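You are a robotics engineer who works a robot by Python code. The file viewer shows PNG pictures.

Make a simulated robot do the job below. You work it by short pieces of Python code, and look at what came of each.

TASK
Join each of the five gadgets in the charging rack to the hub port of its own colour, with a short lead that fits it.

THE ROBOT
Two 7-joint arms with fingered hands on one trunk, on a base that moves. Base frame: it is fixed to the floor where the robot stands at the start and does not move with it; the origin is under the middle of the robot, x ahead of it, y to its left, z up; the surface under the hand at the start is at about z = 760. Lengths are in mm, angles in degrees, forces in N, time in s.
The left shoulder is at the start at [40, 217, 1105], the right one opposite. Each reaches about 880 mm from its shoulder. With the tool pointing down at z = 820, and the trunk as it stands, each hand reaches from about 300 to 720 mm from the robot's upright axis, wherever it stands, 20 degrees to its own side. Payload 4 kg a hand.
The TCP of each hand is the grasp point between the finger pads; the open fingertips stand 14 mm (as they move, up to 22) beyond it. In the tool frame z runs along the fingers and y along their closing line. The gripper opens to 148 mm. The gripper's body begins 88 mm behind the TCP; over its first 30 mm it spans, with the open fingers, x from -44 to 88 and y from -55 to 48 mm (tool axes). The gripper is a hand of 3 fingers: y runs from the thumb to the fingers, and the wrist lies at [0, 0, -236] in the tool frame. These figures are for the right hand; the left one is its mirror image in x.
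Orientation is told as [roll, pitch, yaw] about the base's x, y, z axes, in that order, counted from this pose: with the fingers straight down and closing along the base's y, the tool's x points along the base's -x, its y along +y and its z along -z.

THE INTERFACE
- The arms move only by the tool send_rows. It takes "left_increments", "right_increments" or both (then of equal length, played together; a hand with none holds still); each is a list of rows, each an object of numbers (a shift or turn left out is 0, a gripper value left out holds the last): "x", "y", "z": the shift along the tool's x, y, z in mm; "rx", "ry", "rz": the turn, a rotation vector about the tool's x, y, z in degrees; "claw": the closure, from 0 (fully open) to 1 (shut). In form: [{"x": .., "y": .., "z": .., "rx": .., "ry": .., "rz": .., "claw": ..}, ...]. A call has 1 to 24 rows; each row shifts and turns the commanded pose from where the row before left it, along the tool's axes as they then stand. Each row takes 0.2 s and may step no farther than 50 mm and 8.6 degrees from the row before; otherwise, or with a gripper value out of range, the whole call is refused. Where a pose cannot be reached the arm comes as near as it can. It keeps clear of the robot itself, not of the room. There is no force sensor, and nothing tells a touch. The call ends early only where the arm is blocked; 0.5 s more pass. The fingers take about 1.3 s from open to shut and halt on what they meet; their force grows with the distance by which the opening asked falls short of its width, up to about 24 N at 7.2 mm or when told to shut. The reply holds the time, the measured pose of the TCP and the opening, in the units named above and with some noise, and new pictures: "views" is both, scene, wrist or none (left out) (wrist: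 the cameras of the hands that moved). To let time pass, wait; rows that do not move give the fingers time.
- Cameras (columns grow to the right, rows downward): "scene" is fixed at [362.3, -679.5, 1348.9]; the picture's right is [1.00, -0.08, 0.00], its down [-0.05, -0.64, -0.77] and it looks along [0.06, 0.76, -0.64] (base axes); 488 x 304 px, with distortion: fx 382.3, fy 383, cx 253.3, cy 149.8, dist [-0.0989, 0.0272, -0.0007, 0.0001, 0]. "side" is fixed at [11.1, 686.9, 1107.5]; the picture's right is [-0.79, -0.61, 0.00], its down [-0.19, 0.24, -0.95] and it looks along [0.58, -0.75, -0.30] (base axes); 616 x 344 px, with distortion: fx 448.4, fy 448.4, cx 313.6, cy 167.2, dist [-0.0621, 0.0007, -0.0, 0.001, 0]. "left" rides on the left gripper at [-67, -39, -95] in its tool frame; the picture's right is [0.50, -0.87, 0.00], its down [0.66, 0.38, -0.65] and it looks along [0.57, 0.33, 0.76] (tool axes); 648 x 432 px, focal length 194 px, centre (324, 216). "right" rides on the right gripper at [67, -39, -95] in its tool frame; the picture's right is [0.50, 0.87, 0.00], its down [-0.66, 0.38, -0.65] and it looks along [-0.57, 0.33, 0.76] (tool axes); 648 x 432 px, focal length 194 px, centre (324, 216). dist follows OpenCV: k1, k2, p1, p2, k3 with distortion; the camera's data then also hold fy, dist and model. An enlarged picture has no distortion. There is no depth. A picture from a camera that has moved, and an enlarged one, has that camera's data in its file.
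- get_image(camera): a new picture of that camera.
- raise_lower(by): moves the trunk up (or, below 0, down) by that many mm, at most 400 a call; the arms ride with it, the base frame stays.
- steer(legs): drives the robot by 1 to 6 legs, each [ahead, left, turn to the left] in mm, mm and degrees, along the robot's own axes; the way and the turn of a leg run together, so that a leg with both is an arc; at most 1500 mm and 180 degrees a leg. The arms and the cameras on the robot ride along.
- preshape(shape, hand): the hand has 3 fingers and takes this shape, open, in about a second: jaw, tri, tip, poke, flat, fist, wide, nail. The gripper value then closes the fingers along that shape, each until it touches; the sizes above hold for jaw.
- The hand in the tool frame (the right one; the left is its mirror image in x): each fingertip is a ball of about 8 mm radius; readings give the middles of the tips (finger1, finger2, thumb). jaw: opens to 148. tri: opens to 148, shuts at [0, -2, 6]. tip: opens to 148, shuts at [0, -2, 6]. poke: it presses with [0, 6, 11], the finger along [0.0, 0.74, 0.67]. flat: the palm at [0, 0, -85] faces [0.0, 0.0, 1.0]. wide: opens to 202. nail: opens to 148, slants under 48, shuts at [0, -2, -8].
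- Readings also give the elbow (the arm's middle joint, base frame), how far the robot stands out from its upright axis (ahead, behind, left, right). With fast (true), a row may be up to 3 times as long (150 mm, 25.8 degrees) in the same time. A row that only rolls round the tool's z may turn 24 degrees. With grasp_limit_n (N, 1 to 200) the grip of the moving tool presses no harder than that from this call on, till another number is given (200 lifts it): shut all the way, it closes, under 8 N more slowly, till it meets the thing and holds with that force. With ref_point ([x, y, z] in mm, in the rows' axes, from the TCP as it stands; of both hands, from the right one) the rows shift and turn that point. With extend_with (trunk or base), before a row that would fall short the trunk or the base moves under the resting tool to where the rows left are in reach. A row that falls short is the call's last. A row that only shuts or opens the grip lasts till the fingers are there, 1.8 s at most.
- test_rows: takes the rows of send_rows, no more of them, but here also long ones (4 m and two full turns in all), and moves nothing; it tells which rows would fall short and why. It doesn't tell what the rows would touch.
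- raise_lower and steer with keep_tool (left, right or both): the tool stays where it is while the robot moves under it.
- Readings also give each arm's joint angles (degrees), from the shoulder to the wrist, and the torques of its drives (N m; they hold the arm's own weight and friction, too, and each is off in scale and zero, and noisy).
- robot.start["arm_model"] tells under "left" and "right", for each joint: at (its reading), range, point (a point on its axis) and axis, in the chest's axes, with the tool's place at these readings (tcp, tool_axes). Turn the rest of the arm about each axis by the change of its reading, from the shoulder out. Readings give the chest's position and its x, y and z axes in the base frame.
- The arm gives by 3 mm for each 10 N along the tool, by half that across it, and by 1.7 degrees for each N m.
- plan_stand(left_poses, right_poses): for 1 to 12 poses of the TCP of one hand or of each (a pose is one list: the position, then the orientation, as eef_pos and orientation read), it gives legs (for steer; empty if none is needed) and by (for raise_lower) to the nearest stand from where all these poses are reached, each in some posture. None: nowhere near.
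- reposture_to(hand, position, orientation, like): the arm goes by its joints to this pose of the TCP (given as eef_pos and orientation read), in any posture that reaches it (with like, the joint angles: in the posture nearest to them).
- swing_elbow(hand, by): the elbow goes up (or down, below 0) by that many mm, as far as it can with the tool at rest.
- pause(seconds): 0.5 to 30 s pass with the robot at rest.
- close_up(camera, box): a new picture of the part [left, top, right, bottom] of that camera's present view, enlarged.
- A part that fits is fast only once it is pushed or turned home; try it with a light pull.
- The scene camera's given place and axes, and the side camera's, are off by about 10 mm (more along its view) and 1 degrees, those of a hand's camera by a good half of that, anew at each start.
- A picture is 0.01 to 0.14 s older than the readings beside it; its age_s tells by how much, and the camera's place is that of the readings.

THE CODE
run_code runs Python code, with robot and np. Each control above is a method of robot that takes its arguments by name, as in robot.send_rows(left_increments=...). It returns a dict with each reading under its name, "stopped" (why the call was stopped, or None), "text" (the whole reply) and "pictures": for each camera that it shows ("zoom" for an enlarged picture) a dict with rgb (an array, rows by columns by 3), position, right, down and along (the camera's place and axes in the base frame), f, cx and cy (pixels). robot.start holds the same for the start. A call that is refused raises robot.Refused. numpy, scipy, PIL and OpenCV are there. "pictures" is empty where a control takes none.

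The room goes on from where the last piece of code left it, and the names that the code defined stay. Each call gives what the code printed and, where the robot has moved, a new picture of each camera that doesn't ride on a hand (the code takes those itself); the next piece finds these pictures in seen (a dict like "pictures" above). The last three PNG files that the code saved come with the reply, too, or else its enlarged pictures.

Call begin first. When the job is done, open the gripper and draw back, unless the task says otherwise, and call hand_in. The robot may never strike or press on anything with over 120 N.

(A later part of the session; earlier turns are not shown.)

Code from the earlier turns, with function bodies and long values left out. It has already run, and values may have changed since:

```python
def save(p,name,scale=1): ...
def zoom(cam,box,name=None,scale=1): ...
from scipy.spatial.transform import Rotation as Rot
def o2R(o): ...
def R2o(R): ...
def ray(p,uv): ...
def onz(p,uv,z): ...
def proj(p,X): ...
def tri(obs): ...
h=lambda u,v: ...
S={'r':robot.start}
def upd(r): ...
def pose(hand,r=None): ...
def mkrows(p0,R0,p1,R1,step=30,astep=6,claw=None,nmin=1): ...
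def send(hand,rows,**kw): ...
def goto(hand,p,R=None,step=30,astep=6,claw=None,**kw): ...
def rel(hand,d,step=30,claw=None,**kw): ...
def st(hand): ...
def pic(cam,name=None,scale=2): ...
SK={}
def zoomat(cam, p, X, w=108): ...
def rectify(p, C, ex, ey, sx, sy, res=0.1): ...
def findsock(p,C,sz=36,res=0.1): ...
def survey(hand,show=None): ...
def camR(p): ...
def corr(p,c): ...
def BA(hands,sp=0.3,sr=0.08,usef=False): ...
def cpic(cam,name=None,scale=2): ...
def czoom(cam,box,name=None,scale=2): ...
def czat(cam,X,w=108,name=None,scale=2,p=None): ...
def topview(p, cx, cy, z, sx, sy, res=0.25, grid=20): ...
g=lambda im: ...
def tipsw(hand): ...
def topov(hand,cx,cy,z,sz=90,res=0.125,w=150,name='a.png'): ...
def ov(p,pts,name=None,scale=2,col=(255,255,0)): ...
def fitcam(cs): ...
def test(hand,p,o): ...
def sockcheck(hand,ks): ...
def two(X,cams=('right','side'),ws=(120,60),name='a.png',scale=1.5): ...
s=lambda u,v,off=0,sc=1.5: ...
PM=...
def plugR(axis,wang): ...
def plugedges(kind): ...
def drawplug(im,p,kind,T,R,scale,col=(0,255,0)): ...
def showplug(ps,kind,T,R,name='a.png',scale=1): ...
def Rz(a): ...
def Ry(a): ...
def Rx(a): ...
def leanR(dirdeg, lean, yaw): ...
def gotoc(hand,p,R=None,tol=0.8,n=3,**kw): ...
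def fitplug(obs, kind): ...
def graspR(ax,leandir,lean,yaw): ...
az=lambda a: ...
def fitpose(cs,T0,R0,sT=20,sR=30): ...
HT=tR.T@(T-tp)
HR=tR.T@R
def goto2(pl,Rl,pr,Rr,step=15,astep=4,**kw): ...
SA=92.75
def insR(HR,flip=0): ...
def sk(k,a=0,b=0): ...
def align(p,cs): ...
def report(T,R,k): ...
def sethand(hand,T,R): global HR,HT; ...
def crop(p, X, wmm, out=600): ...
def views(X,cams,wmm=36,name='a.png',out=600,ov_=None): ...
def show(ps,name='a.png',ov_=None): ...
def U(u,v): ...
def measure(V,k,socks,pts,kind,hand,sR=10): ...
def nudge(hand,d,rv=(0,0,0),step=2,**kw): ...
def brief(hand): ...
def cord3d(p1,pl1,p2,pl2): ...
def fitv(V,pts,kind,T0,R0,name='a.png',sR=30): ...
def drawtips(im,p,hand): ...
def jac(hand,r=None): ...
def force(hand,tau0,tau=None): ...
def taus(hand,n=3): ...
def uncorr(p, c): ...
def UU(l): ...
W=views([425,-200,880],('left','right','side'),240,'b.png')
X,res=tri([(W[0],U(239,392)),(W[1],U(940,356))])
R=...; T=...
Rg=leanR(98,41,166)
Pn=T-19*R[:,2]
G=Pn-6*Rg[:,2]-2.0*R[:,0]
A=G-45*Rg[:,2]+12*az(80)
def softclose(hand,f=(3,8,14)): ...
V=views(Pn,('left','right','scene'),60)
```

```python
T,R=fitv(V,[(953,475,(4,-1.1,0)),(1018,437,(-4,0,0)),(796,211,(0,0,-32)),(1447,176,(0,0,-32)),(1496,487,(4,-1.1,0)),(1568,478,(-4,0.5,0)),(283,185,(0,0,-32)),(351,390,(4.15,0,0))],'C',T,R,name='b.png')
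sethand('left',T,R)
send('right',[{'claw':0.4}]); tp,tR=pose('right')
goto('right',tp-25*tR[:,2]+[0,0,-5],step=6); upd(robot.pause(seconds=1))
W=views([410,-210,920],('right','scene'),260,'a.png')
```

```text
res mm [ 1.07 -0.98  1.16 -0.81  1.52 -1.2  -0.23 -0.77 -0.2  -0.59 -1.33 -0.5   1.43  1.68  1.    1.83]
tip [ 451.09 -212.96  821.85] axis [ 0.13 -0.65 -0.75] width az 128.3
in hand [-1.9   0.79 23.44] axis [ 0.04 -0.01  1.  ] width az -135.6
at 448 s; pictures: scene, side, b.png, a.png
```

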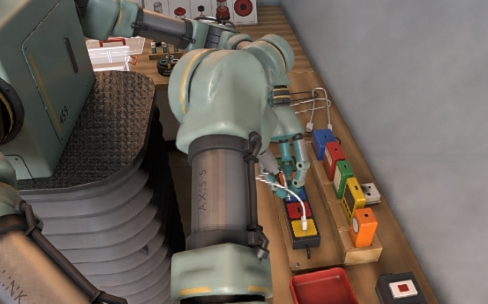

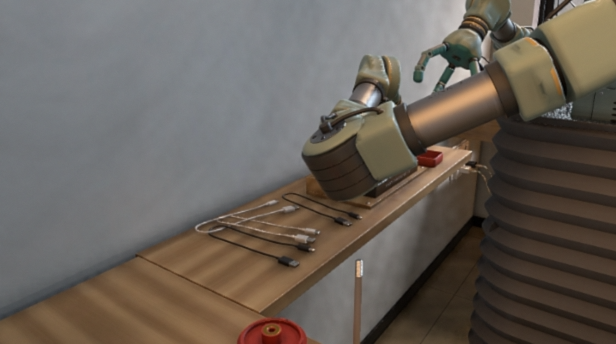

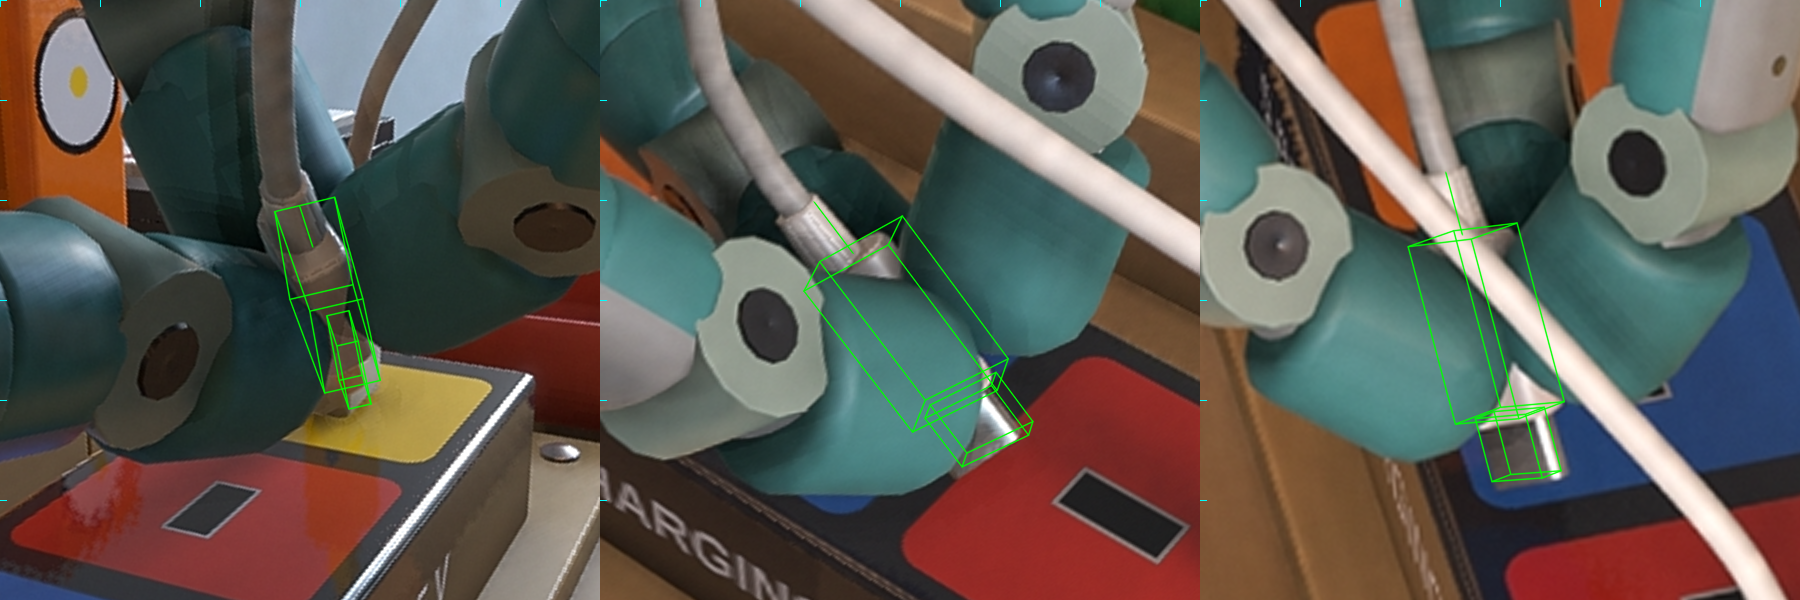

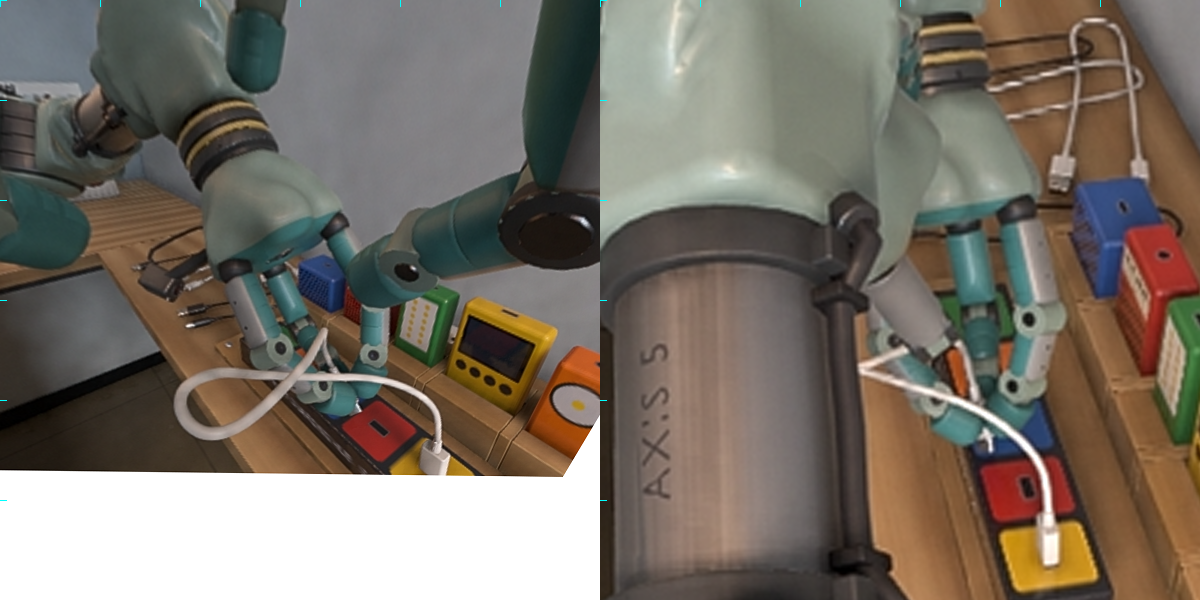

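```python
HR=HR@np.diag([1,1,1]); Ri=insR(HR); print(R2o(Ri))
goto('right',[400,-400,1000],leanR(240,20,10),step=20); send('right',[{'claw':0.2}])
goto('left',[470,-205,920],leanR(98,20,145),step=10)
tgt=SK['gY']+[0,0,30]-Ri@HT; print(test('left',tgt,Ri)['text'][:200])
goto('left',tgt,Ri,step=10); gotoc('left',SK['gY']+[0,0,7]-Ri@HT,Ri,step=6); st('left')
goto('right',[450,-370,930],leanR(230,25,10),step=20); st('right')
V=views(SK['gY']+[0,0,14],('left','side','right'),50)
```

```text
[  0.61  -2.19 137.17]
every row is in reach
left fingertips at the last pose, as now bent (base frame): [[557.0, -239.0, 916.0], [568.0, -247.0, 916.0], [573.0, -232.0, 916.0]]
left t 459.2 pos [565.4, -239.9, 898.5] ori [0.4, -2.1, 137.3] w 4.4 tips [[-7.1, 6.2, 5.4], [6.4, 4.2, 5.6], [0.5, -9.3, 4.4]] 
   q [94.6, -8.8, -94.2, 49.8, -118.4, 110.6, 69.9] tau [16.52, 2.58, 5.62, -1.07, 0.17, 0.15, -0.03] elb [394.6, -19.1, 1137.8]
right t 460.8 pos [449.1, -368.8, 927.9] ori [16.6, -18.6, 7.0] w 116.1 tips [[58.5, 32.9, 5.6], [-57.8, 32.6, 6.8], [0.4, -67.2, 5.8]] 
   q [75.2, 60.1, -63.6, 126.7, -124.1, 97.5, 115.2] tau [11.88, 2.93, 5.81, -0.29, -0.39, -0.34, -0.02] elb [241.1, -671.4, 1071.5]
at 461 s; pictures: scene, side, a.png
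```

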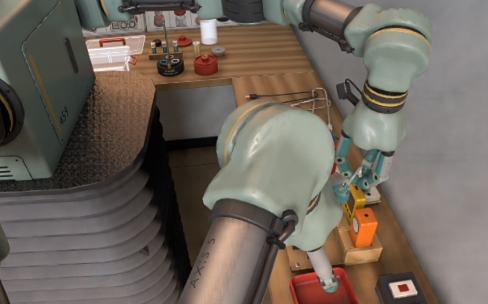

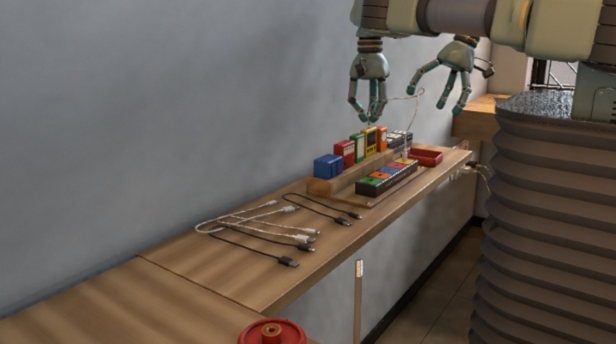

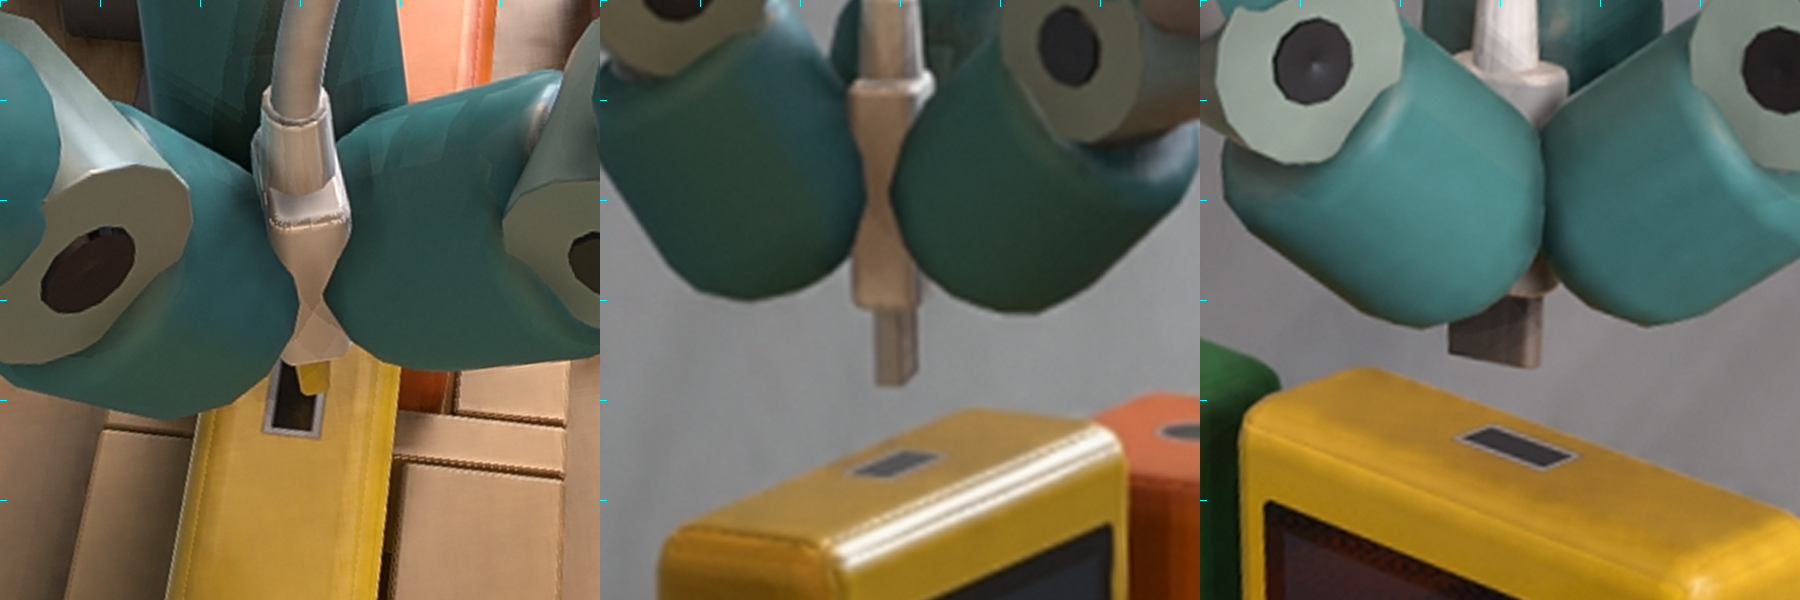

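```python
T,R=measure(V,'gY',[(297,392),(896,463),(1515,447)],[(316,392,(4.15,0,0)),(295,108,(0,0,-32)),(875,384,(4,1.1,0)),(904,386,(4,-1.1,0)),(918,372,(-4,-1.1,0)),(1449,353,(4,-1.1,0)),(1541,366,(-4,0,0)),(1505,62,(0,0,-25.1)),(890,78,(0,0,-25.1))],'C','left',sR=30)
sethand('left',T,R)
def correct(hand,T,R,k,up,gain=1.0):
    Rt=plugR([0,0,-1],SA if R[1,0]>0 else SA+180); rv=Rot.from_matrix(Rt@R.T).as_rotvec(degrees=True)
    d=SK[k]+[0,0,up]-T; print('move',d,'turn',rv); return nudge(hand,d*gain,rv)
correct('left',T,R,'gY',4); brief('left')
V=views(SK['gY']+[0,0,10],('left','side','right'),40,'b.png')
```

```text
align [ 0.27 -0.82] res px [-0. -0.]
align [0.33 0.07] res px [-0.  0.]
align [-1.27  0.78] res px [-0.  0.]
res mm [-0.09  0.67 -0.09  0.47  0.21 -0.16 -0.02 -0.29  0.03 -0.59  0.09  0.01  0.07  0.    0.39  0.54  0.3  -0.15]
tip off: along(y) 1.15 across(x) -0.81 up 7.97 | axis lean y 1.3 x -1.6 | twist 19.2
in hand [-3.54  0.29 21.9 ] axis [ 0. -0.  1.] width az -154.6
move [ 0.86 -1.11 -3.97] turn [ -1.52  -1.48 -19.18]
[564.8, -240.8, 894.0] [0.2, 0.2, 118.0] 4.1 [17.51, 2.65, 5.91, -1.0] [5.4, 5.6, 6.2]
at 464 s; pictures: scene, side, a.png, b.png
```

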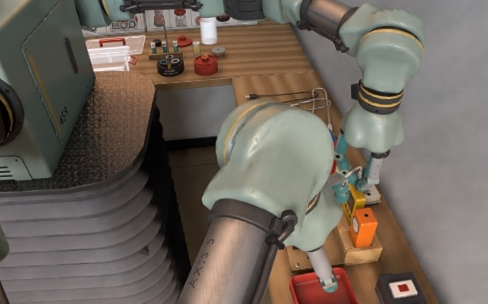

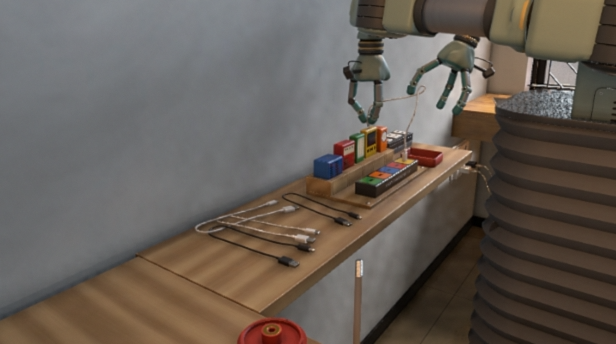

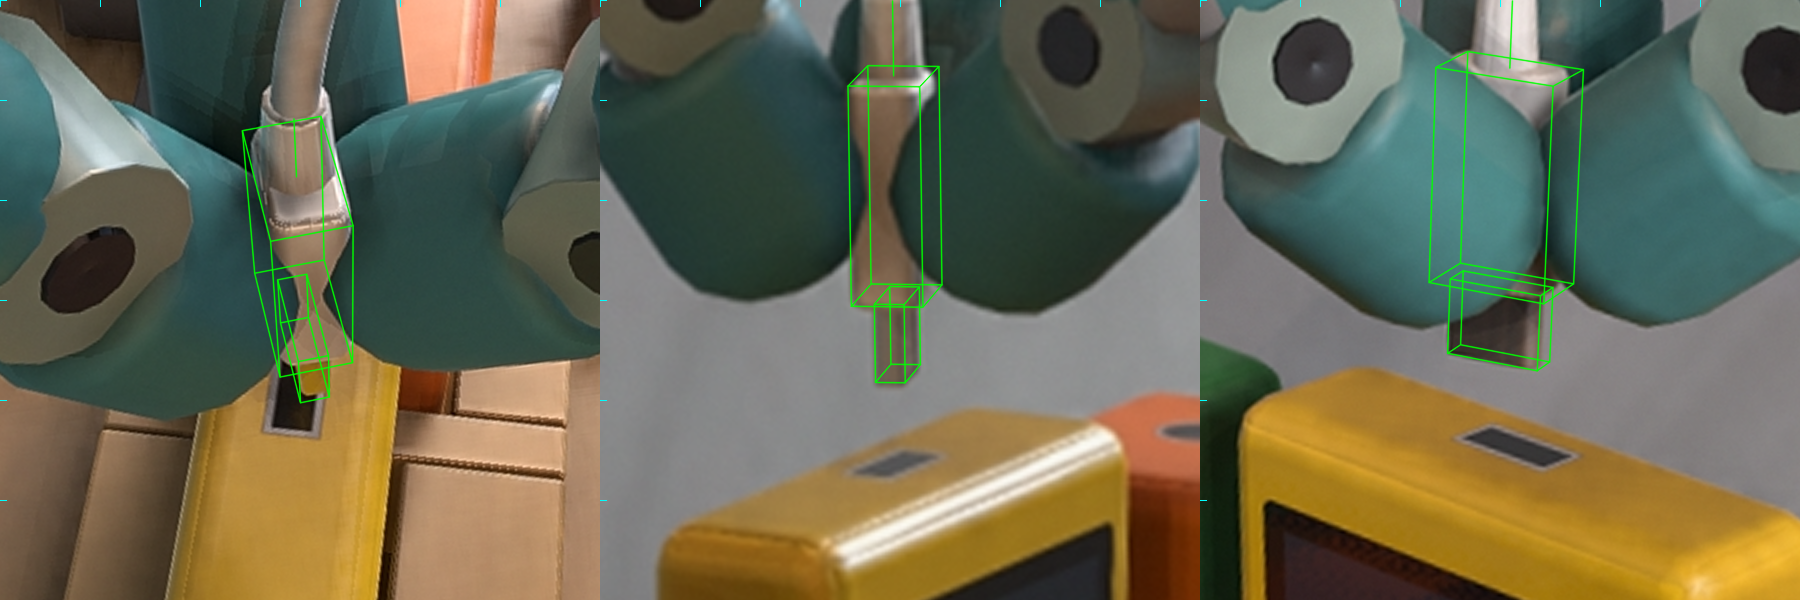

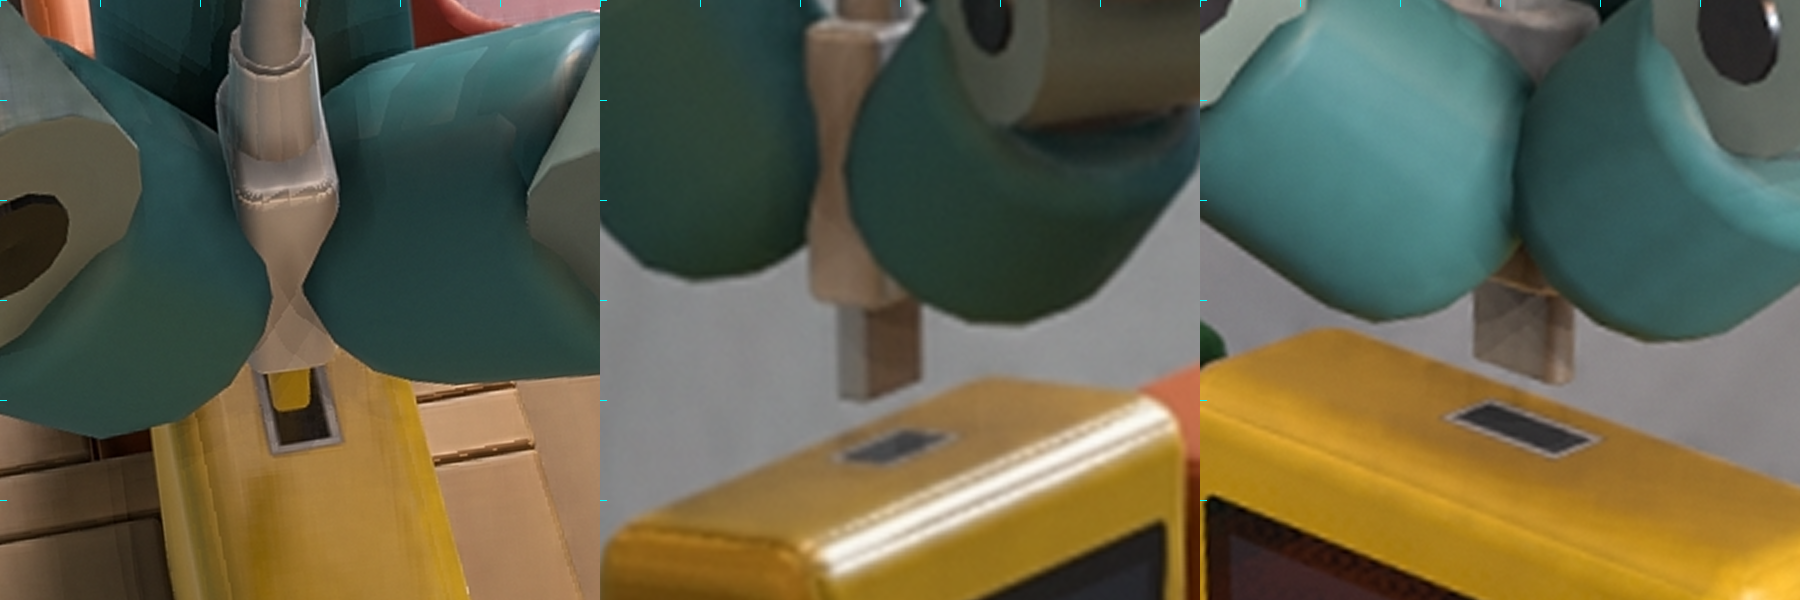

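```python
print(pose('left'), pose('right'))
```

```text
(array([ 564.8, -240.8,  894. ]), array([[ 0.47, -0.88, -0.  ],
       [-0.88, -0.47, -0.  ],
       [ 0.  ,  0.  , -1.  ]])) (array([ 448.8, -368.9,  928.2]), array([[-0.94, -0.21,  0.27],
       [-0.12,  0.94,  0.32],
       [-0.32,  0.27, -0.91]]))
at 464 s; pictures: none, as the robot has not moved
```

```python
print(PM)
print(S['r'].keys())
nudge('left',[-0.8,-0.5,-2.5])
print(pose('left')[0])
V=views(SK['gY']+[0,0,8],('left','side','right'),36)
```

```text
{'C': {'bw': 10.5, 'bt': 6.0, 'bl': 18.5, 'mw': 8.3, 'mt': 2.5, 'ml': 6.6, 'rl': 6.5}, 'A': {'bw': 15.0, 'bt': 7.5, 'bl': 20.5, 'mw': 12.0, 'mt': 4.5, 'ml': 12.0, 'rl': 7.5}, 'B': {'bw': 9.5, 'bt': 9.5, 'bl': 20.0, 'mw': 5.3, 'mt': 5.3, 'ml': 9.5, 'rl': 6.0}}
dict_keys(['stopped', 'text', 'time_s', 'left_eef_pos', 'left_orientation', 'left_gripper_width', 'left_shape', 'left_fingertips', 'left_joint angles', 'left_joint torques', 'left_elbow', 'right_eef_pos', 'right_orientation', 'right_gripper_width', 'right_shape', 'right_fingertips', 'right_joint angles', 'right_joint torques', 'right_elbow', "left joints allow a turn about the tool's z of", 'trunk travel left (down, up)', 'robot x, y, heading', 'stands out', 'chest position', 'chest axes', 'pictures'])
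[ 563.7 -239.8  891.9]
at 464 s; pictures: scene, side, a.png
```

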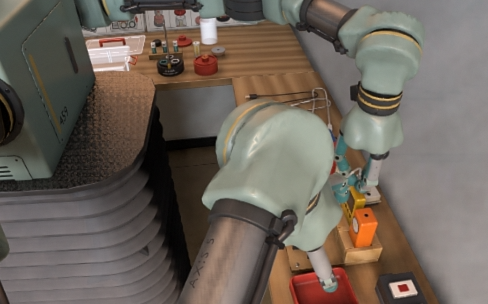

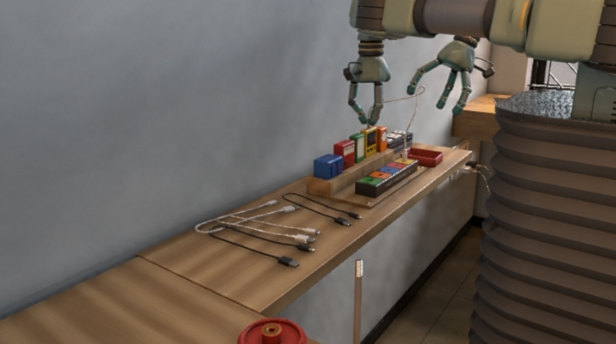

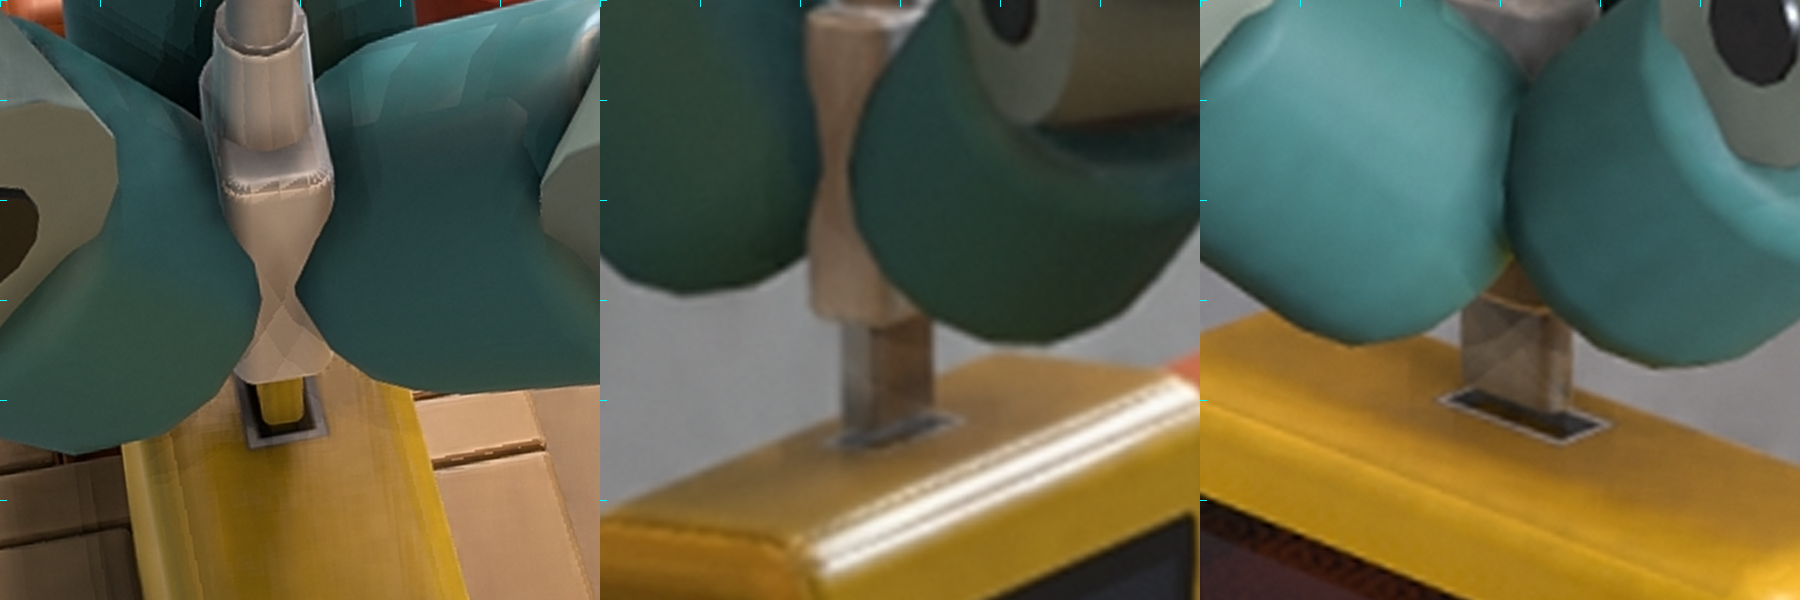

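```python
tau0=np.array(S['r']['left_joint torques'])
nudge('left',[0,-0.3,-2.5],step=1.3)
print(pose('left')[0],force('left',tau0))
V=views(SK['gY']+[0,0,8],('left','side','right'),36)
```

```text
[ 564.2 -243.2  890.6] [-0.1  -0.32 -2.55]
at 465 s; pictures: scene, side, a.png
```

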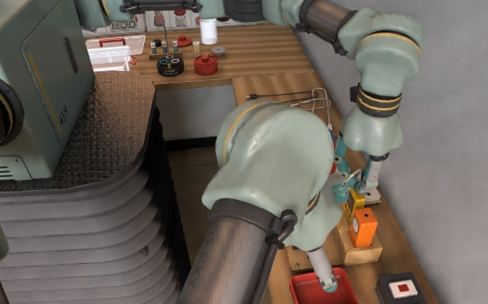

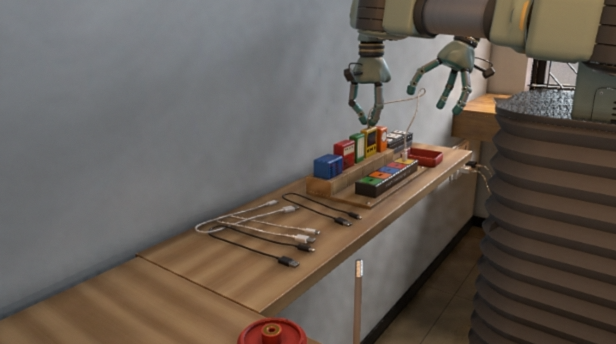

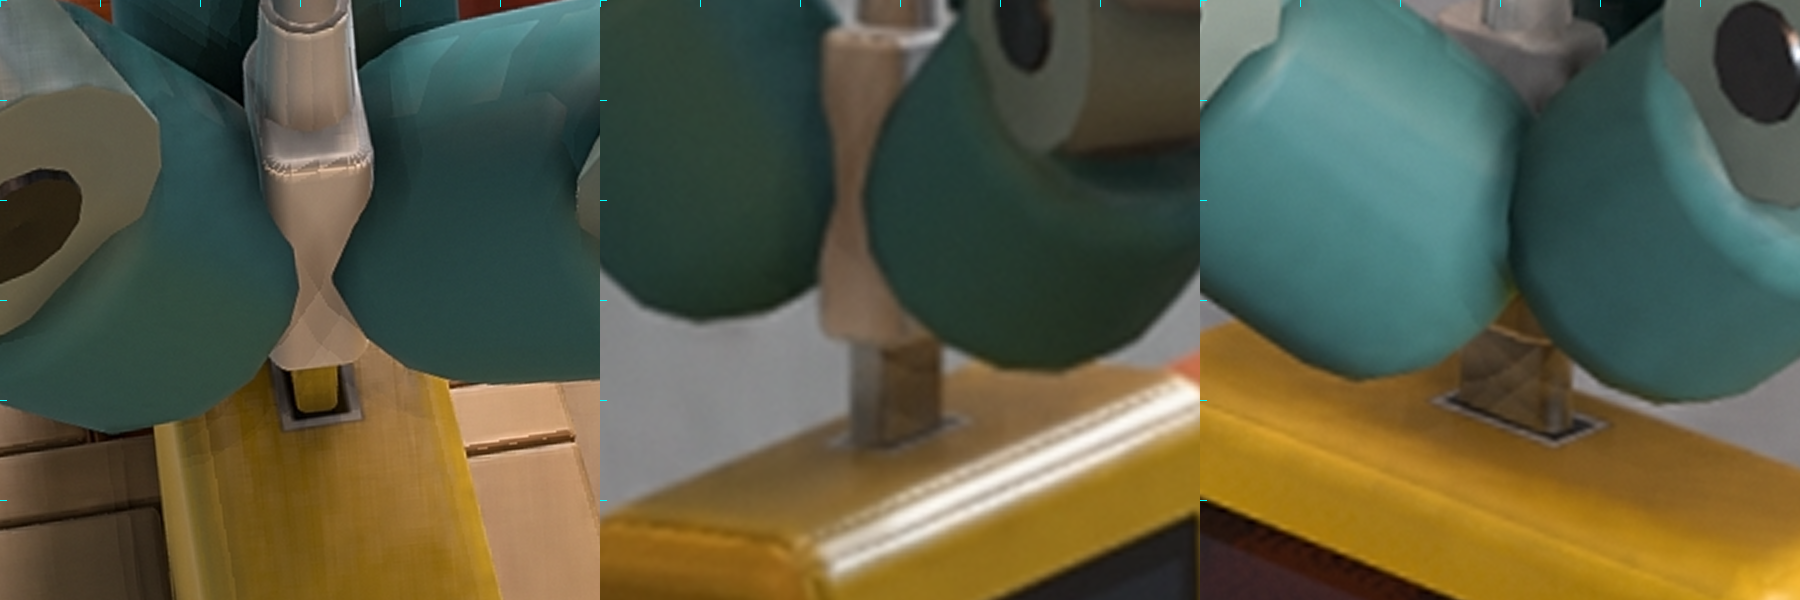

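```python
send('left',[{'claw':1.0},{}],grasp_limit_n=16); send('left',[{'claw':1.0},{}],grasp_limit_n=24)
dz=lambda hand,d: (lambda R:dict(zip('xyz',map(float,R.T@np.array(d,float)))))(pose(hand)[1])
for i in range(4):
    send('left',[dz('left',[0,0,-2.0]),{}])
    print(pose('left')[0],force('left',tau0),S['r']['left_gripper_width'])
V=views(SK['gY']+[0,0,8],('left','side','right'),36)
```

```text
[ 564.  -242.   888.6] [-0.32  0.36 -2.21] 5.0
[ 562.8 -242.1  886.7] [-0.54  0.19 -4.24] 5.0
[ 563.8 -242.   887.5] [-0.23  1.22 -5.75] 5.1
[ 563.5 -241.7  886.4] [ 0.43  1.29 -8.  ] 5.1
at 471 s; pictures: scene, side, a.png
```

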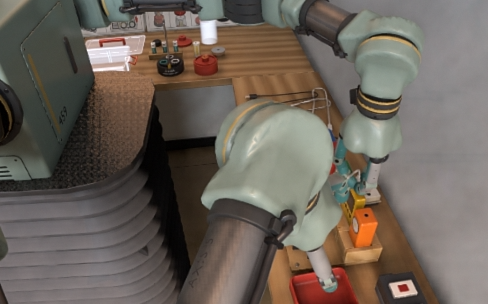

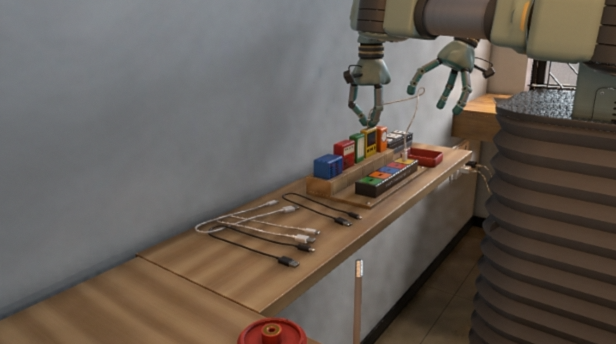

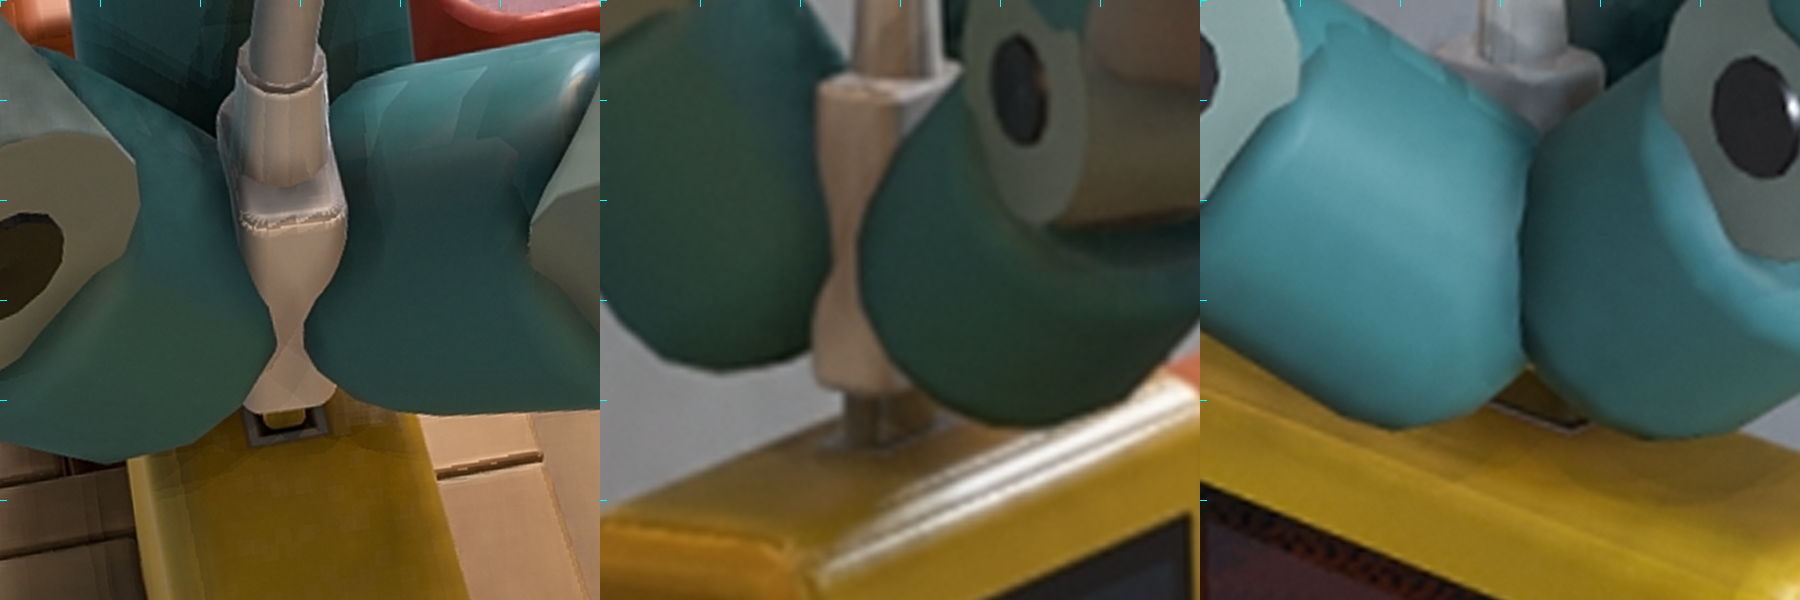

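```python
for i in range(3):
    send('left',[dz('left',[0,0,-2.0]),{}])
    print(pose('left')[0],force('left',tau0),S['r']['left_gripper_width'])
V=views(SK['gY']+[0,0,8],('left','side','right'),36)
```

```text
[ 563.4 -242.   883.6] [-0.79  1.69 -6.18] 5.4
[ 563.7 -242.2  882.2] [-0.46  2.15 -7.83] 5.4
[ 563.4 -242.4  881.8] [ -0.93   0.75 -10.75] 5.4
at 474 s; pictures: scene, side, a.png
```

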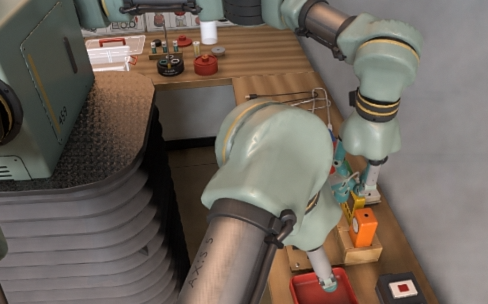

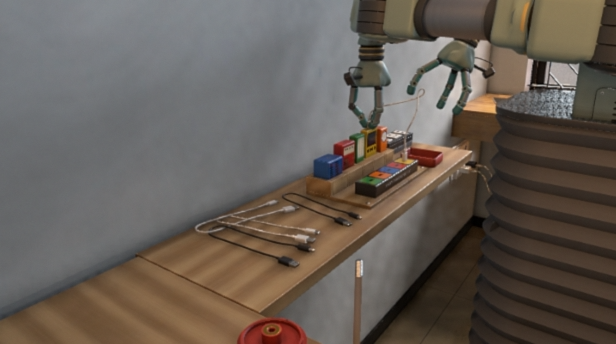

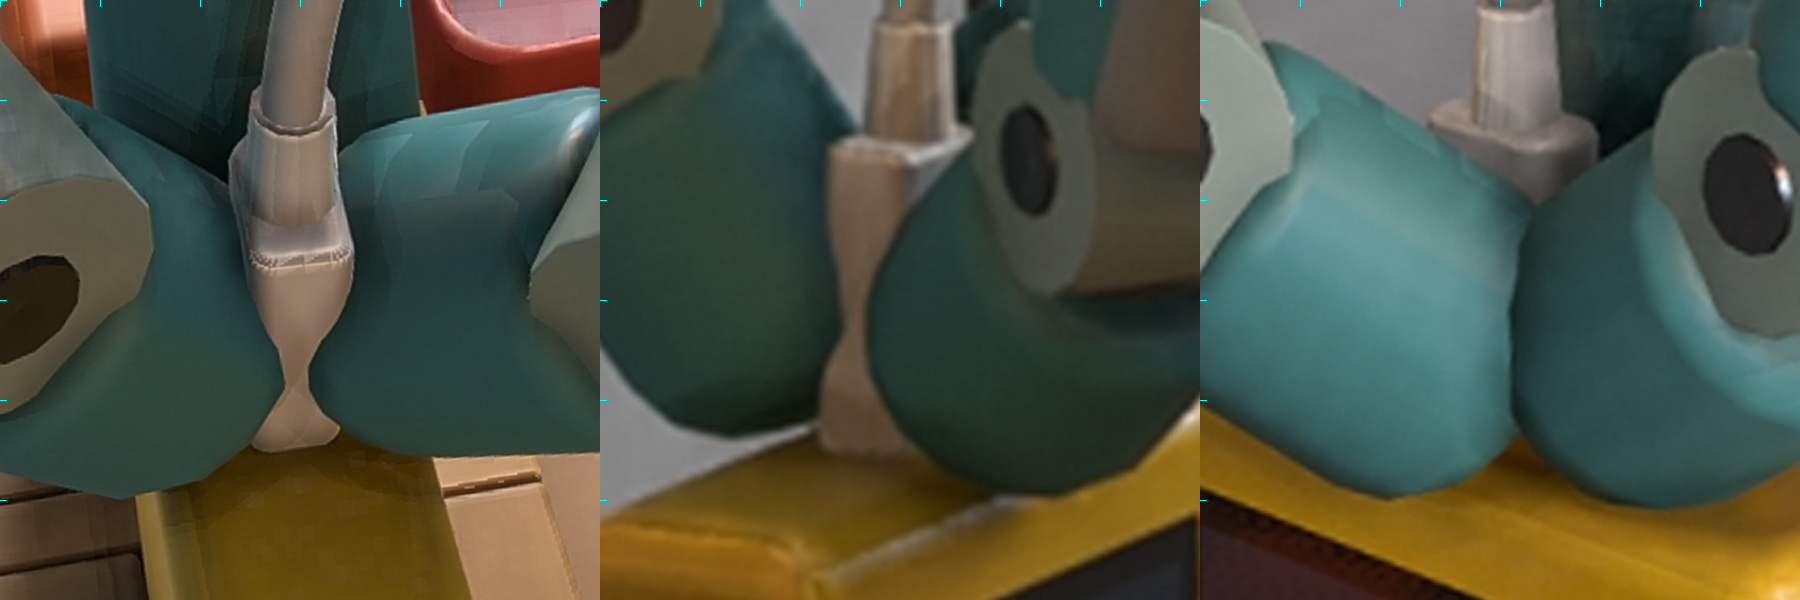

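```python
send('left',[dz('left',[0,0,-1.0]),{}]); print(pose('left')[0],force('left',tau0))
for i in range(3):
    send('left',[dz('left',[0,0,2.3]),{}])
    print(pose('left')[0],force('left',tau0),S['r']['left_gripper_width'])
send('left',[{'claw':0.85},{'claw':0.75},{'claw':0.65},{}]); upd(robot.pause(seconds=0.5))
print(pose('left')[0], tipsw('left'))
V=views(SK['gY']+[0,0,15],('left','side','right'),60)
V2=views([520,-260,920],('left','side','right'),260,name='b.png')
```

```text
[ 563.6 -242.3  881.7] [ -0.5    1.27 -13.05]
[ 563.2 -242.3  881.8] [-1.28  2.13 -9.36] 5.4
[ 563.5 -242.2  882. ] [-0.73  2.33 -6.11] 5.4
[ 563.5 -241.7  882.4] [-0.05  1.58 -0.84] 5.3
[ 562.8 -240.8  880.8] [[ 533.23 -221.81  875.11]
 [ 561.96 -275.39  875.52]
 [ 592.41 -225.01  875.07]]
at 481 s; pictures: scene, side, a.png, b.png
```

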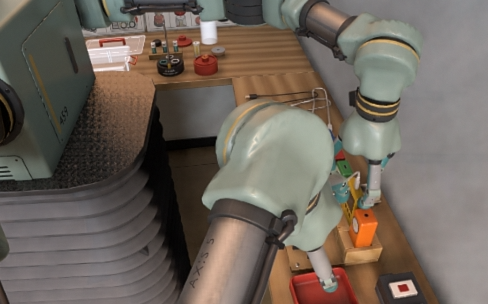

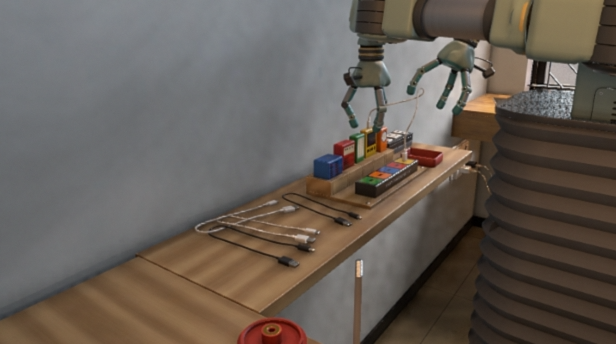

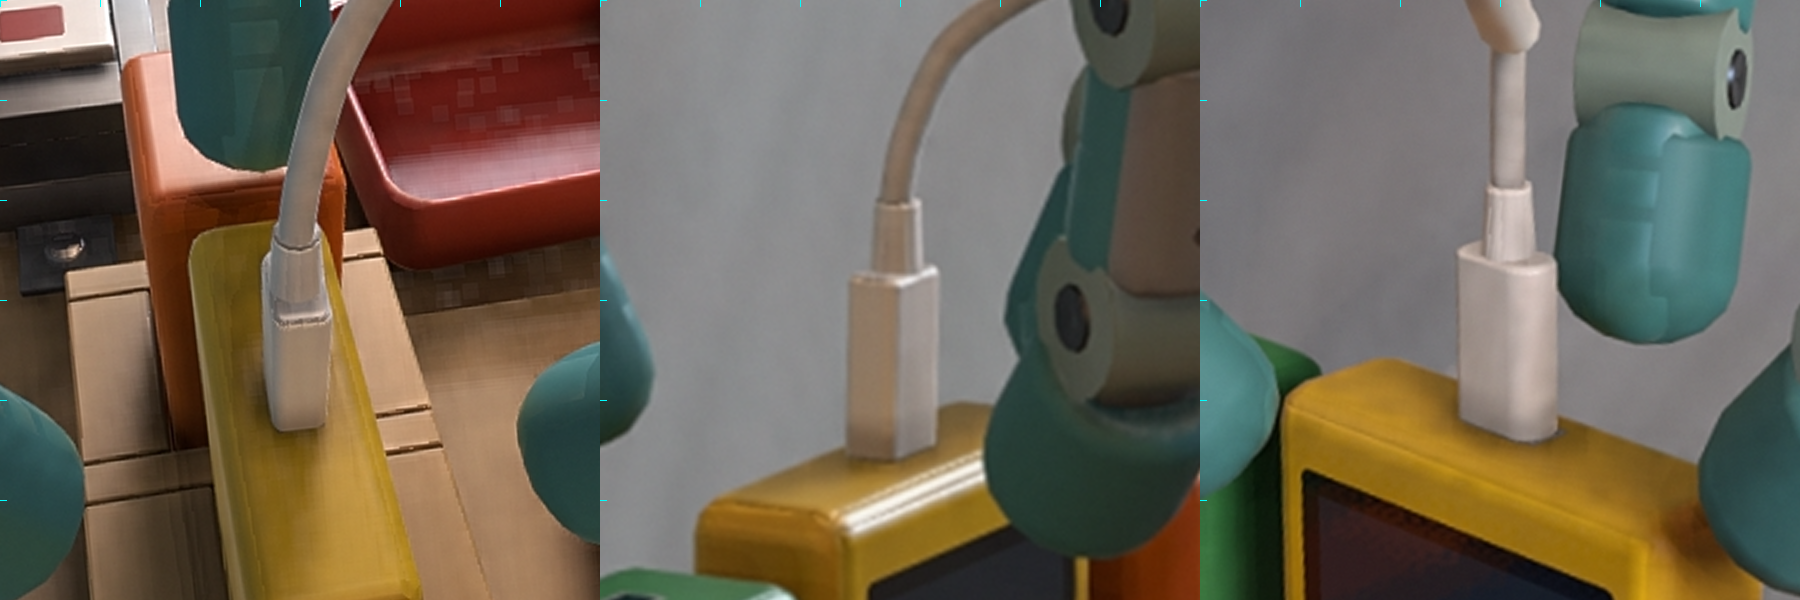

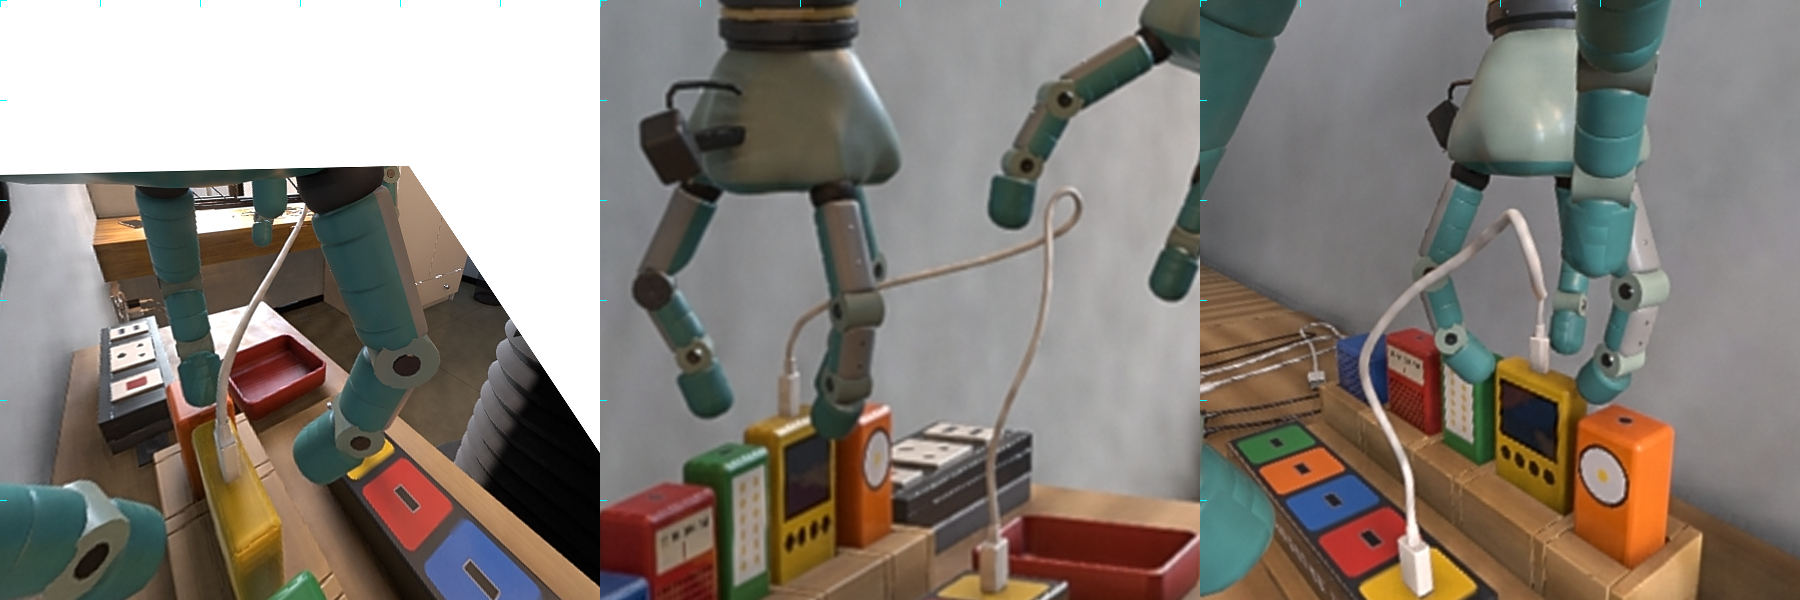

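```python
rel('left',[0,0,35],step=8)
V2=views([520,-260,920],('left','side','right'),260,name='b.png')
print(tipsw('left'),tipsw('right'))
```

```text
[[ 534.26 -222.26  908.91]
 [ 562.9  -275.89  909.32]
 [ 593.44 -225.56  908.87]] [[ 390.07 -343.12  913.51]
 [ 499.86 -329.59  949.43]
 [ 465.48 -430.51  904.91]]
at 482 s; pictures: scene, side, b.png
```

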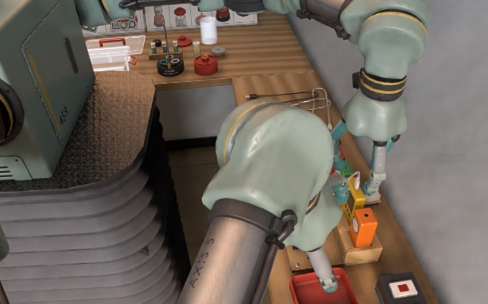

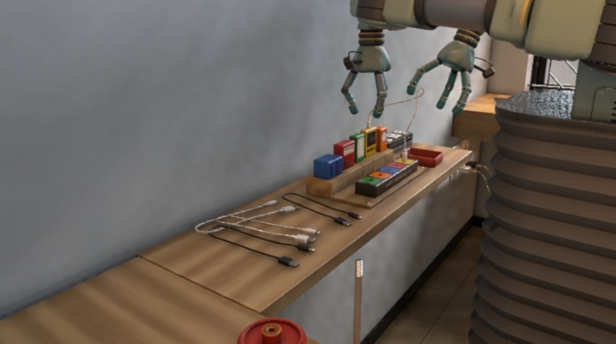

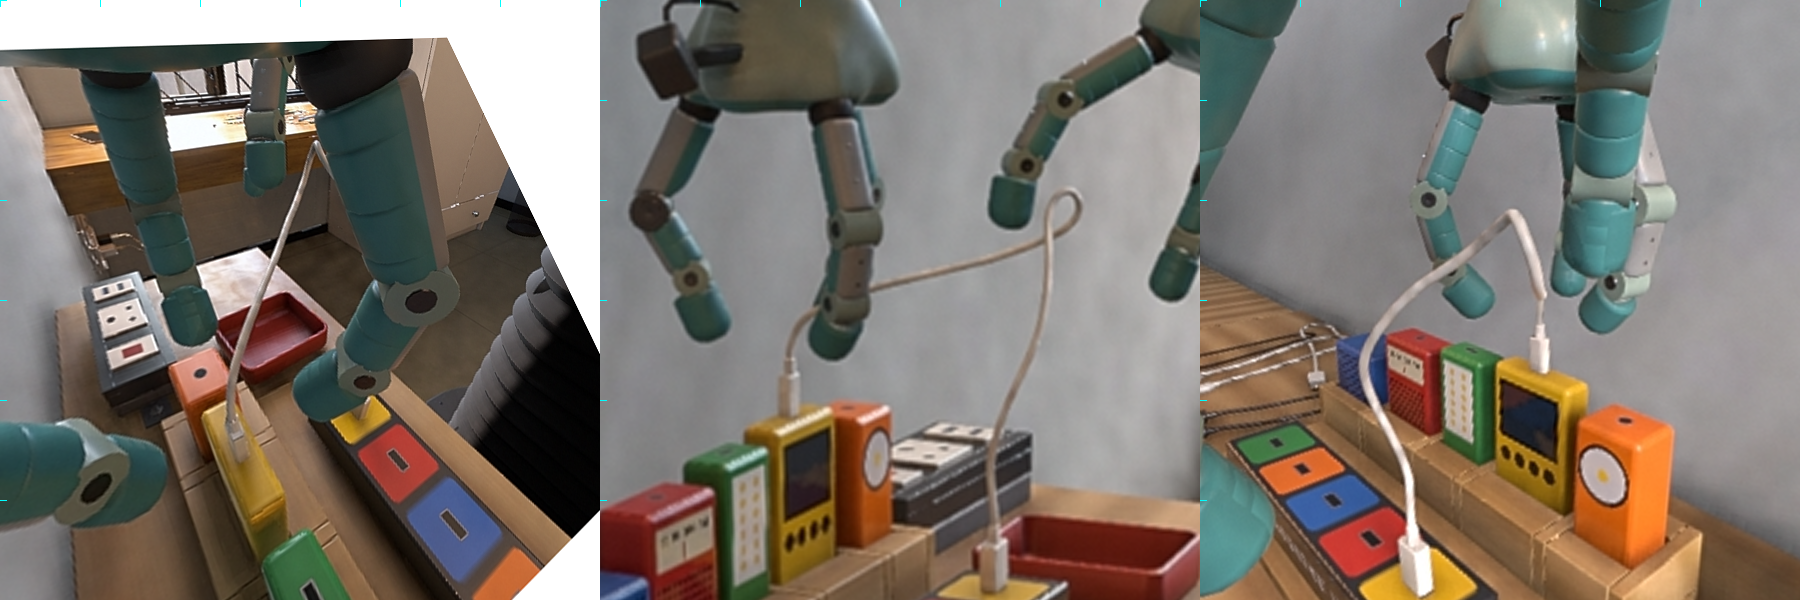

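```python
Y3=cord3d(V2[1],[U(990,530),U(997,430),U(1040,330),U(1050,230),U(1065,190),U(1080,210),U(1050,245),U(960,270),U(880,287),U(800,325)],V2[2],[U(*q) for q in [(1413,535),(1405,465),(1368,380),(1380,325),(1440,275),(1490,235),(1512,212),(1528,240),(1541,290),(1540,330)]])
rel('left',[0,0,90],step=15)
send('right',[{'z':-15}]*5)
V2=views([520,-260,920],('left','side','right'),260,name='b.png')
```

```text
[390 530] [ 474.32 -256.53  823.95] 0.2
[397 430] [ 469.1  -252.04  869.62] 0.1
[440 330] [ 456.36 -267.01  911.44] 0.1
[450 230] [ 480.19 -327.89  944.4 ] 0.0
[465 190] [ 472.49 -326.59  963.16] 0.0
[480 210] [ 462.32 -320.37  955.72] 0.1
[450 245] [ 480.3  -328.33  937.49] 0.1
[360 270] [ 490.76 -259.71  935.46] 0.1
[280 287] [ 513.87 -230.7   930.81] 0.0
[200 325] [ 560.19 -242.72  908.31] 0.1
at 486 s; pictures: scene, side, b.png
```

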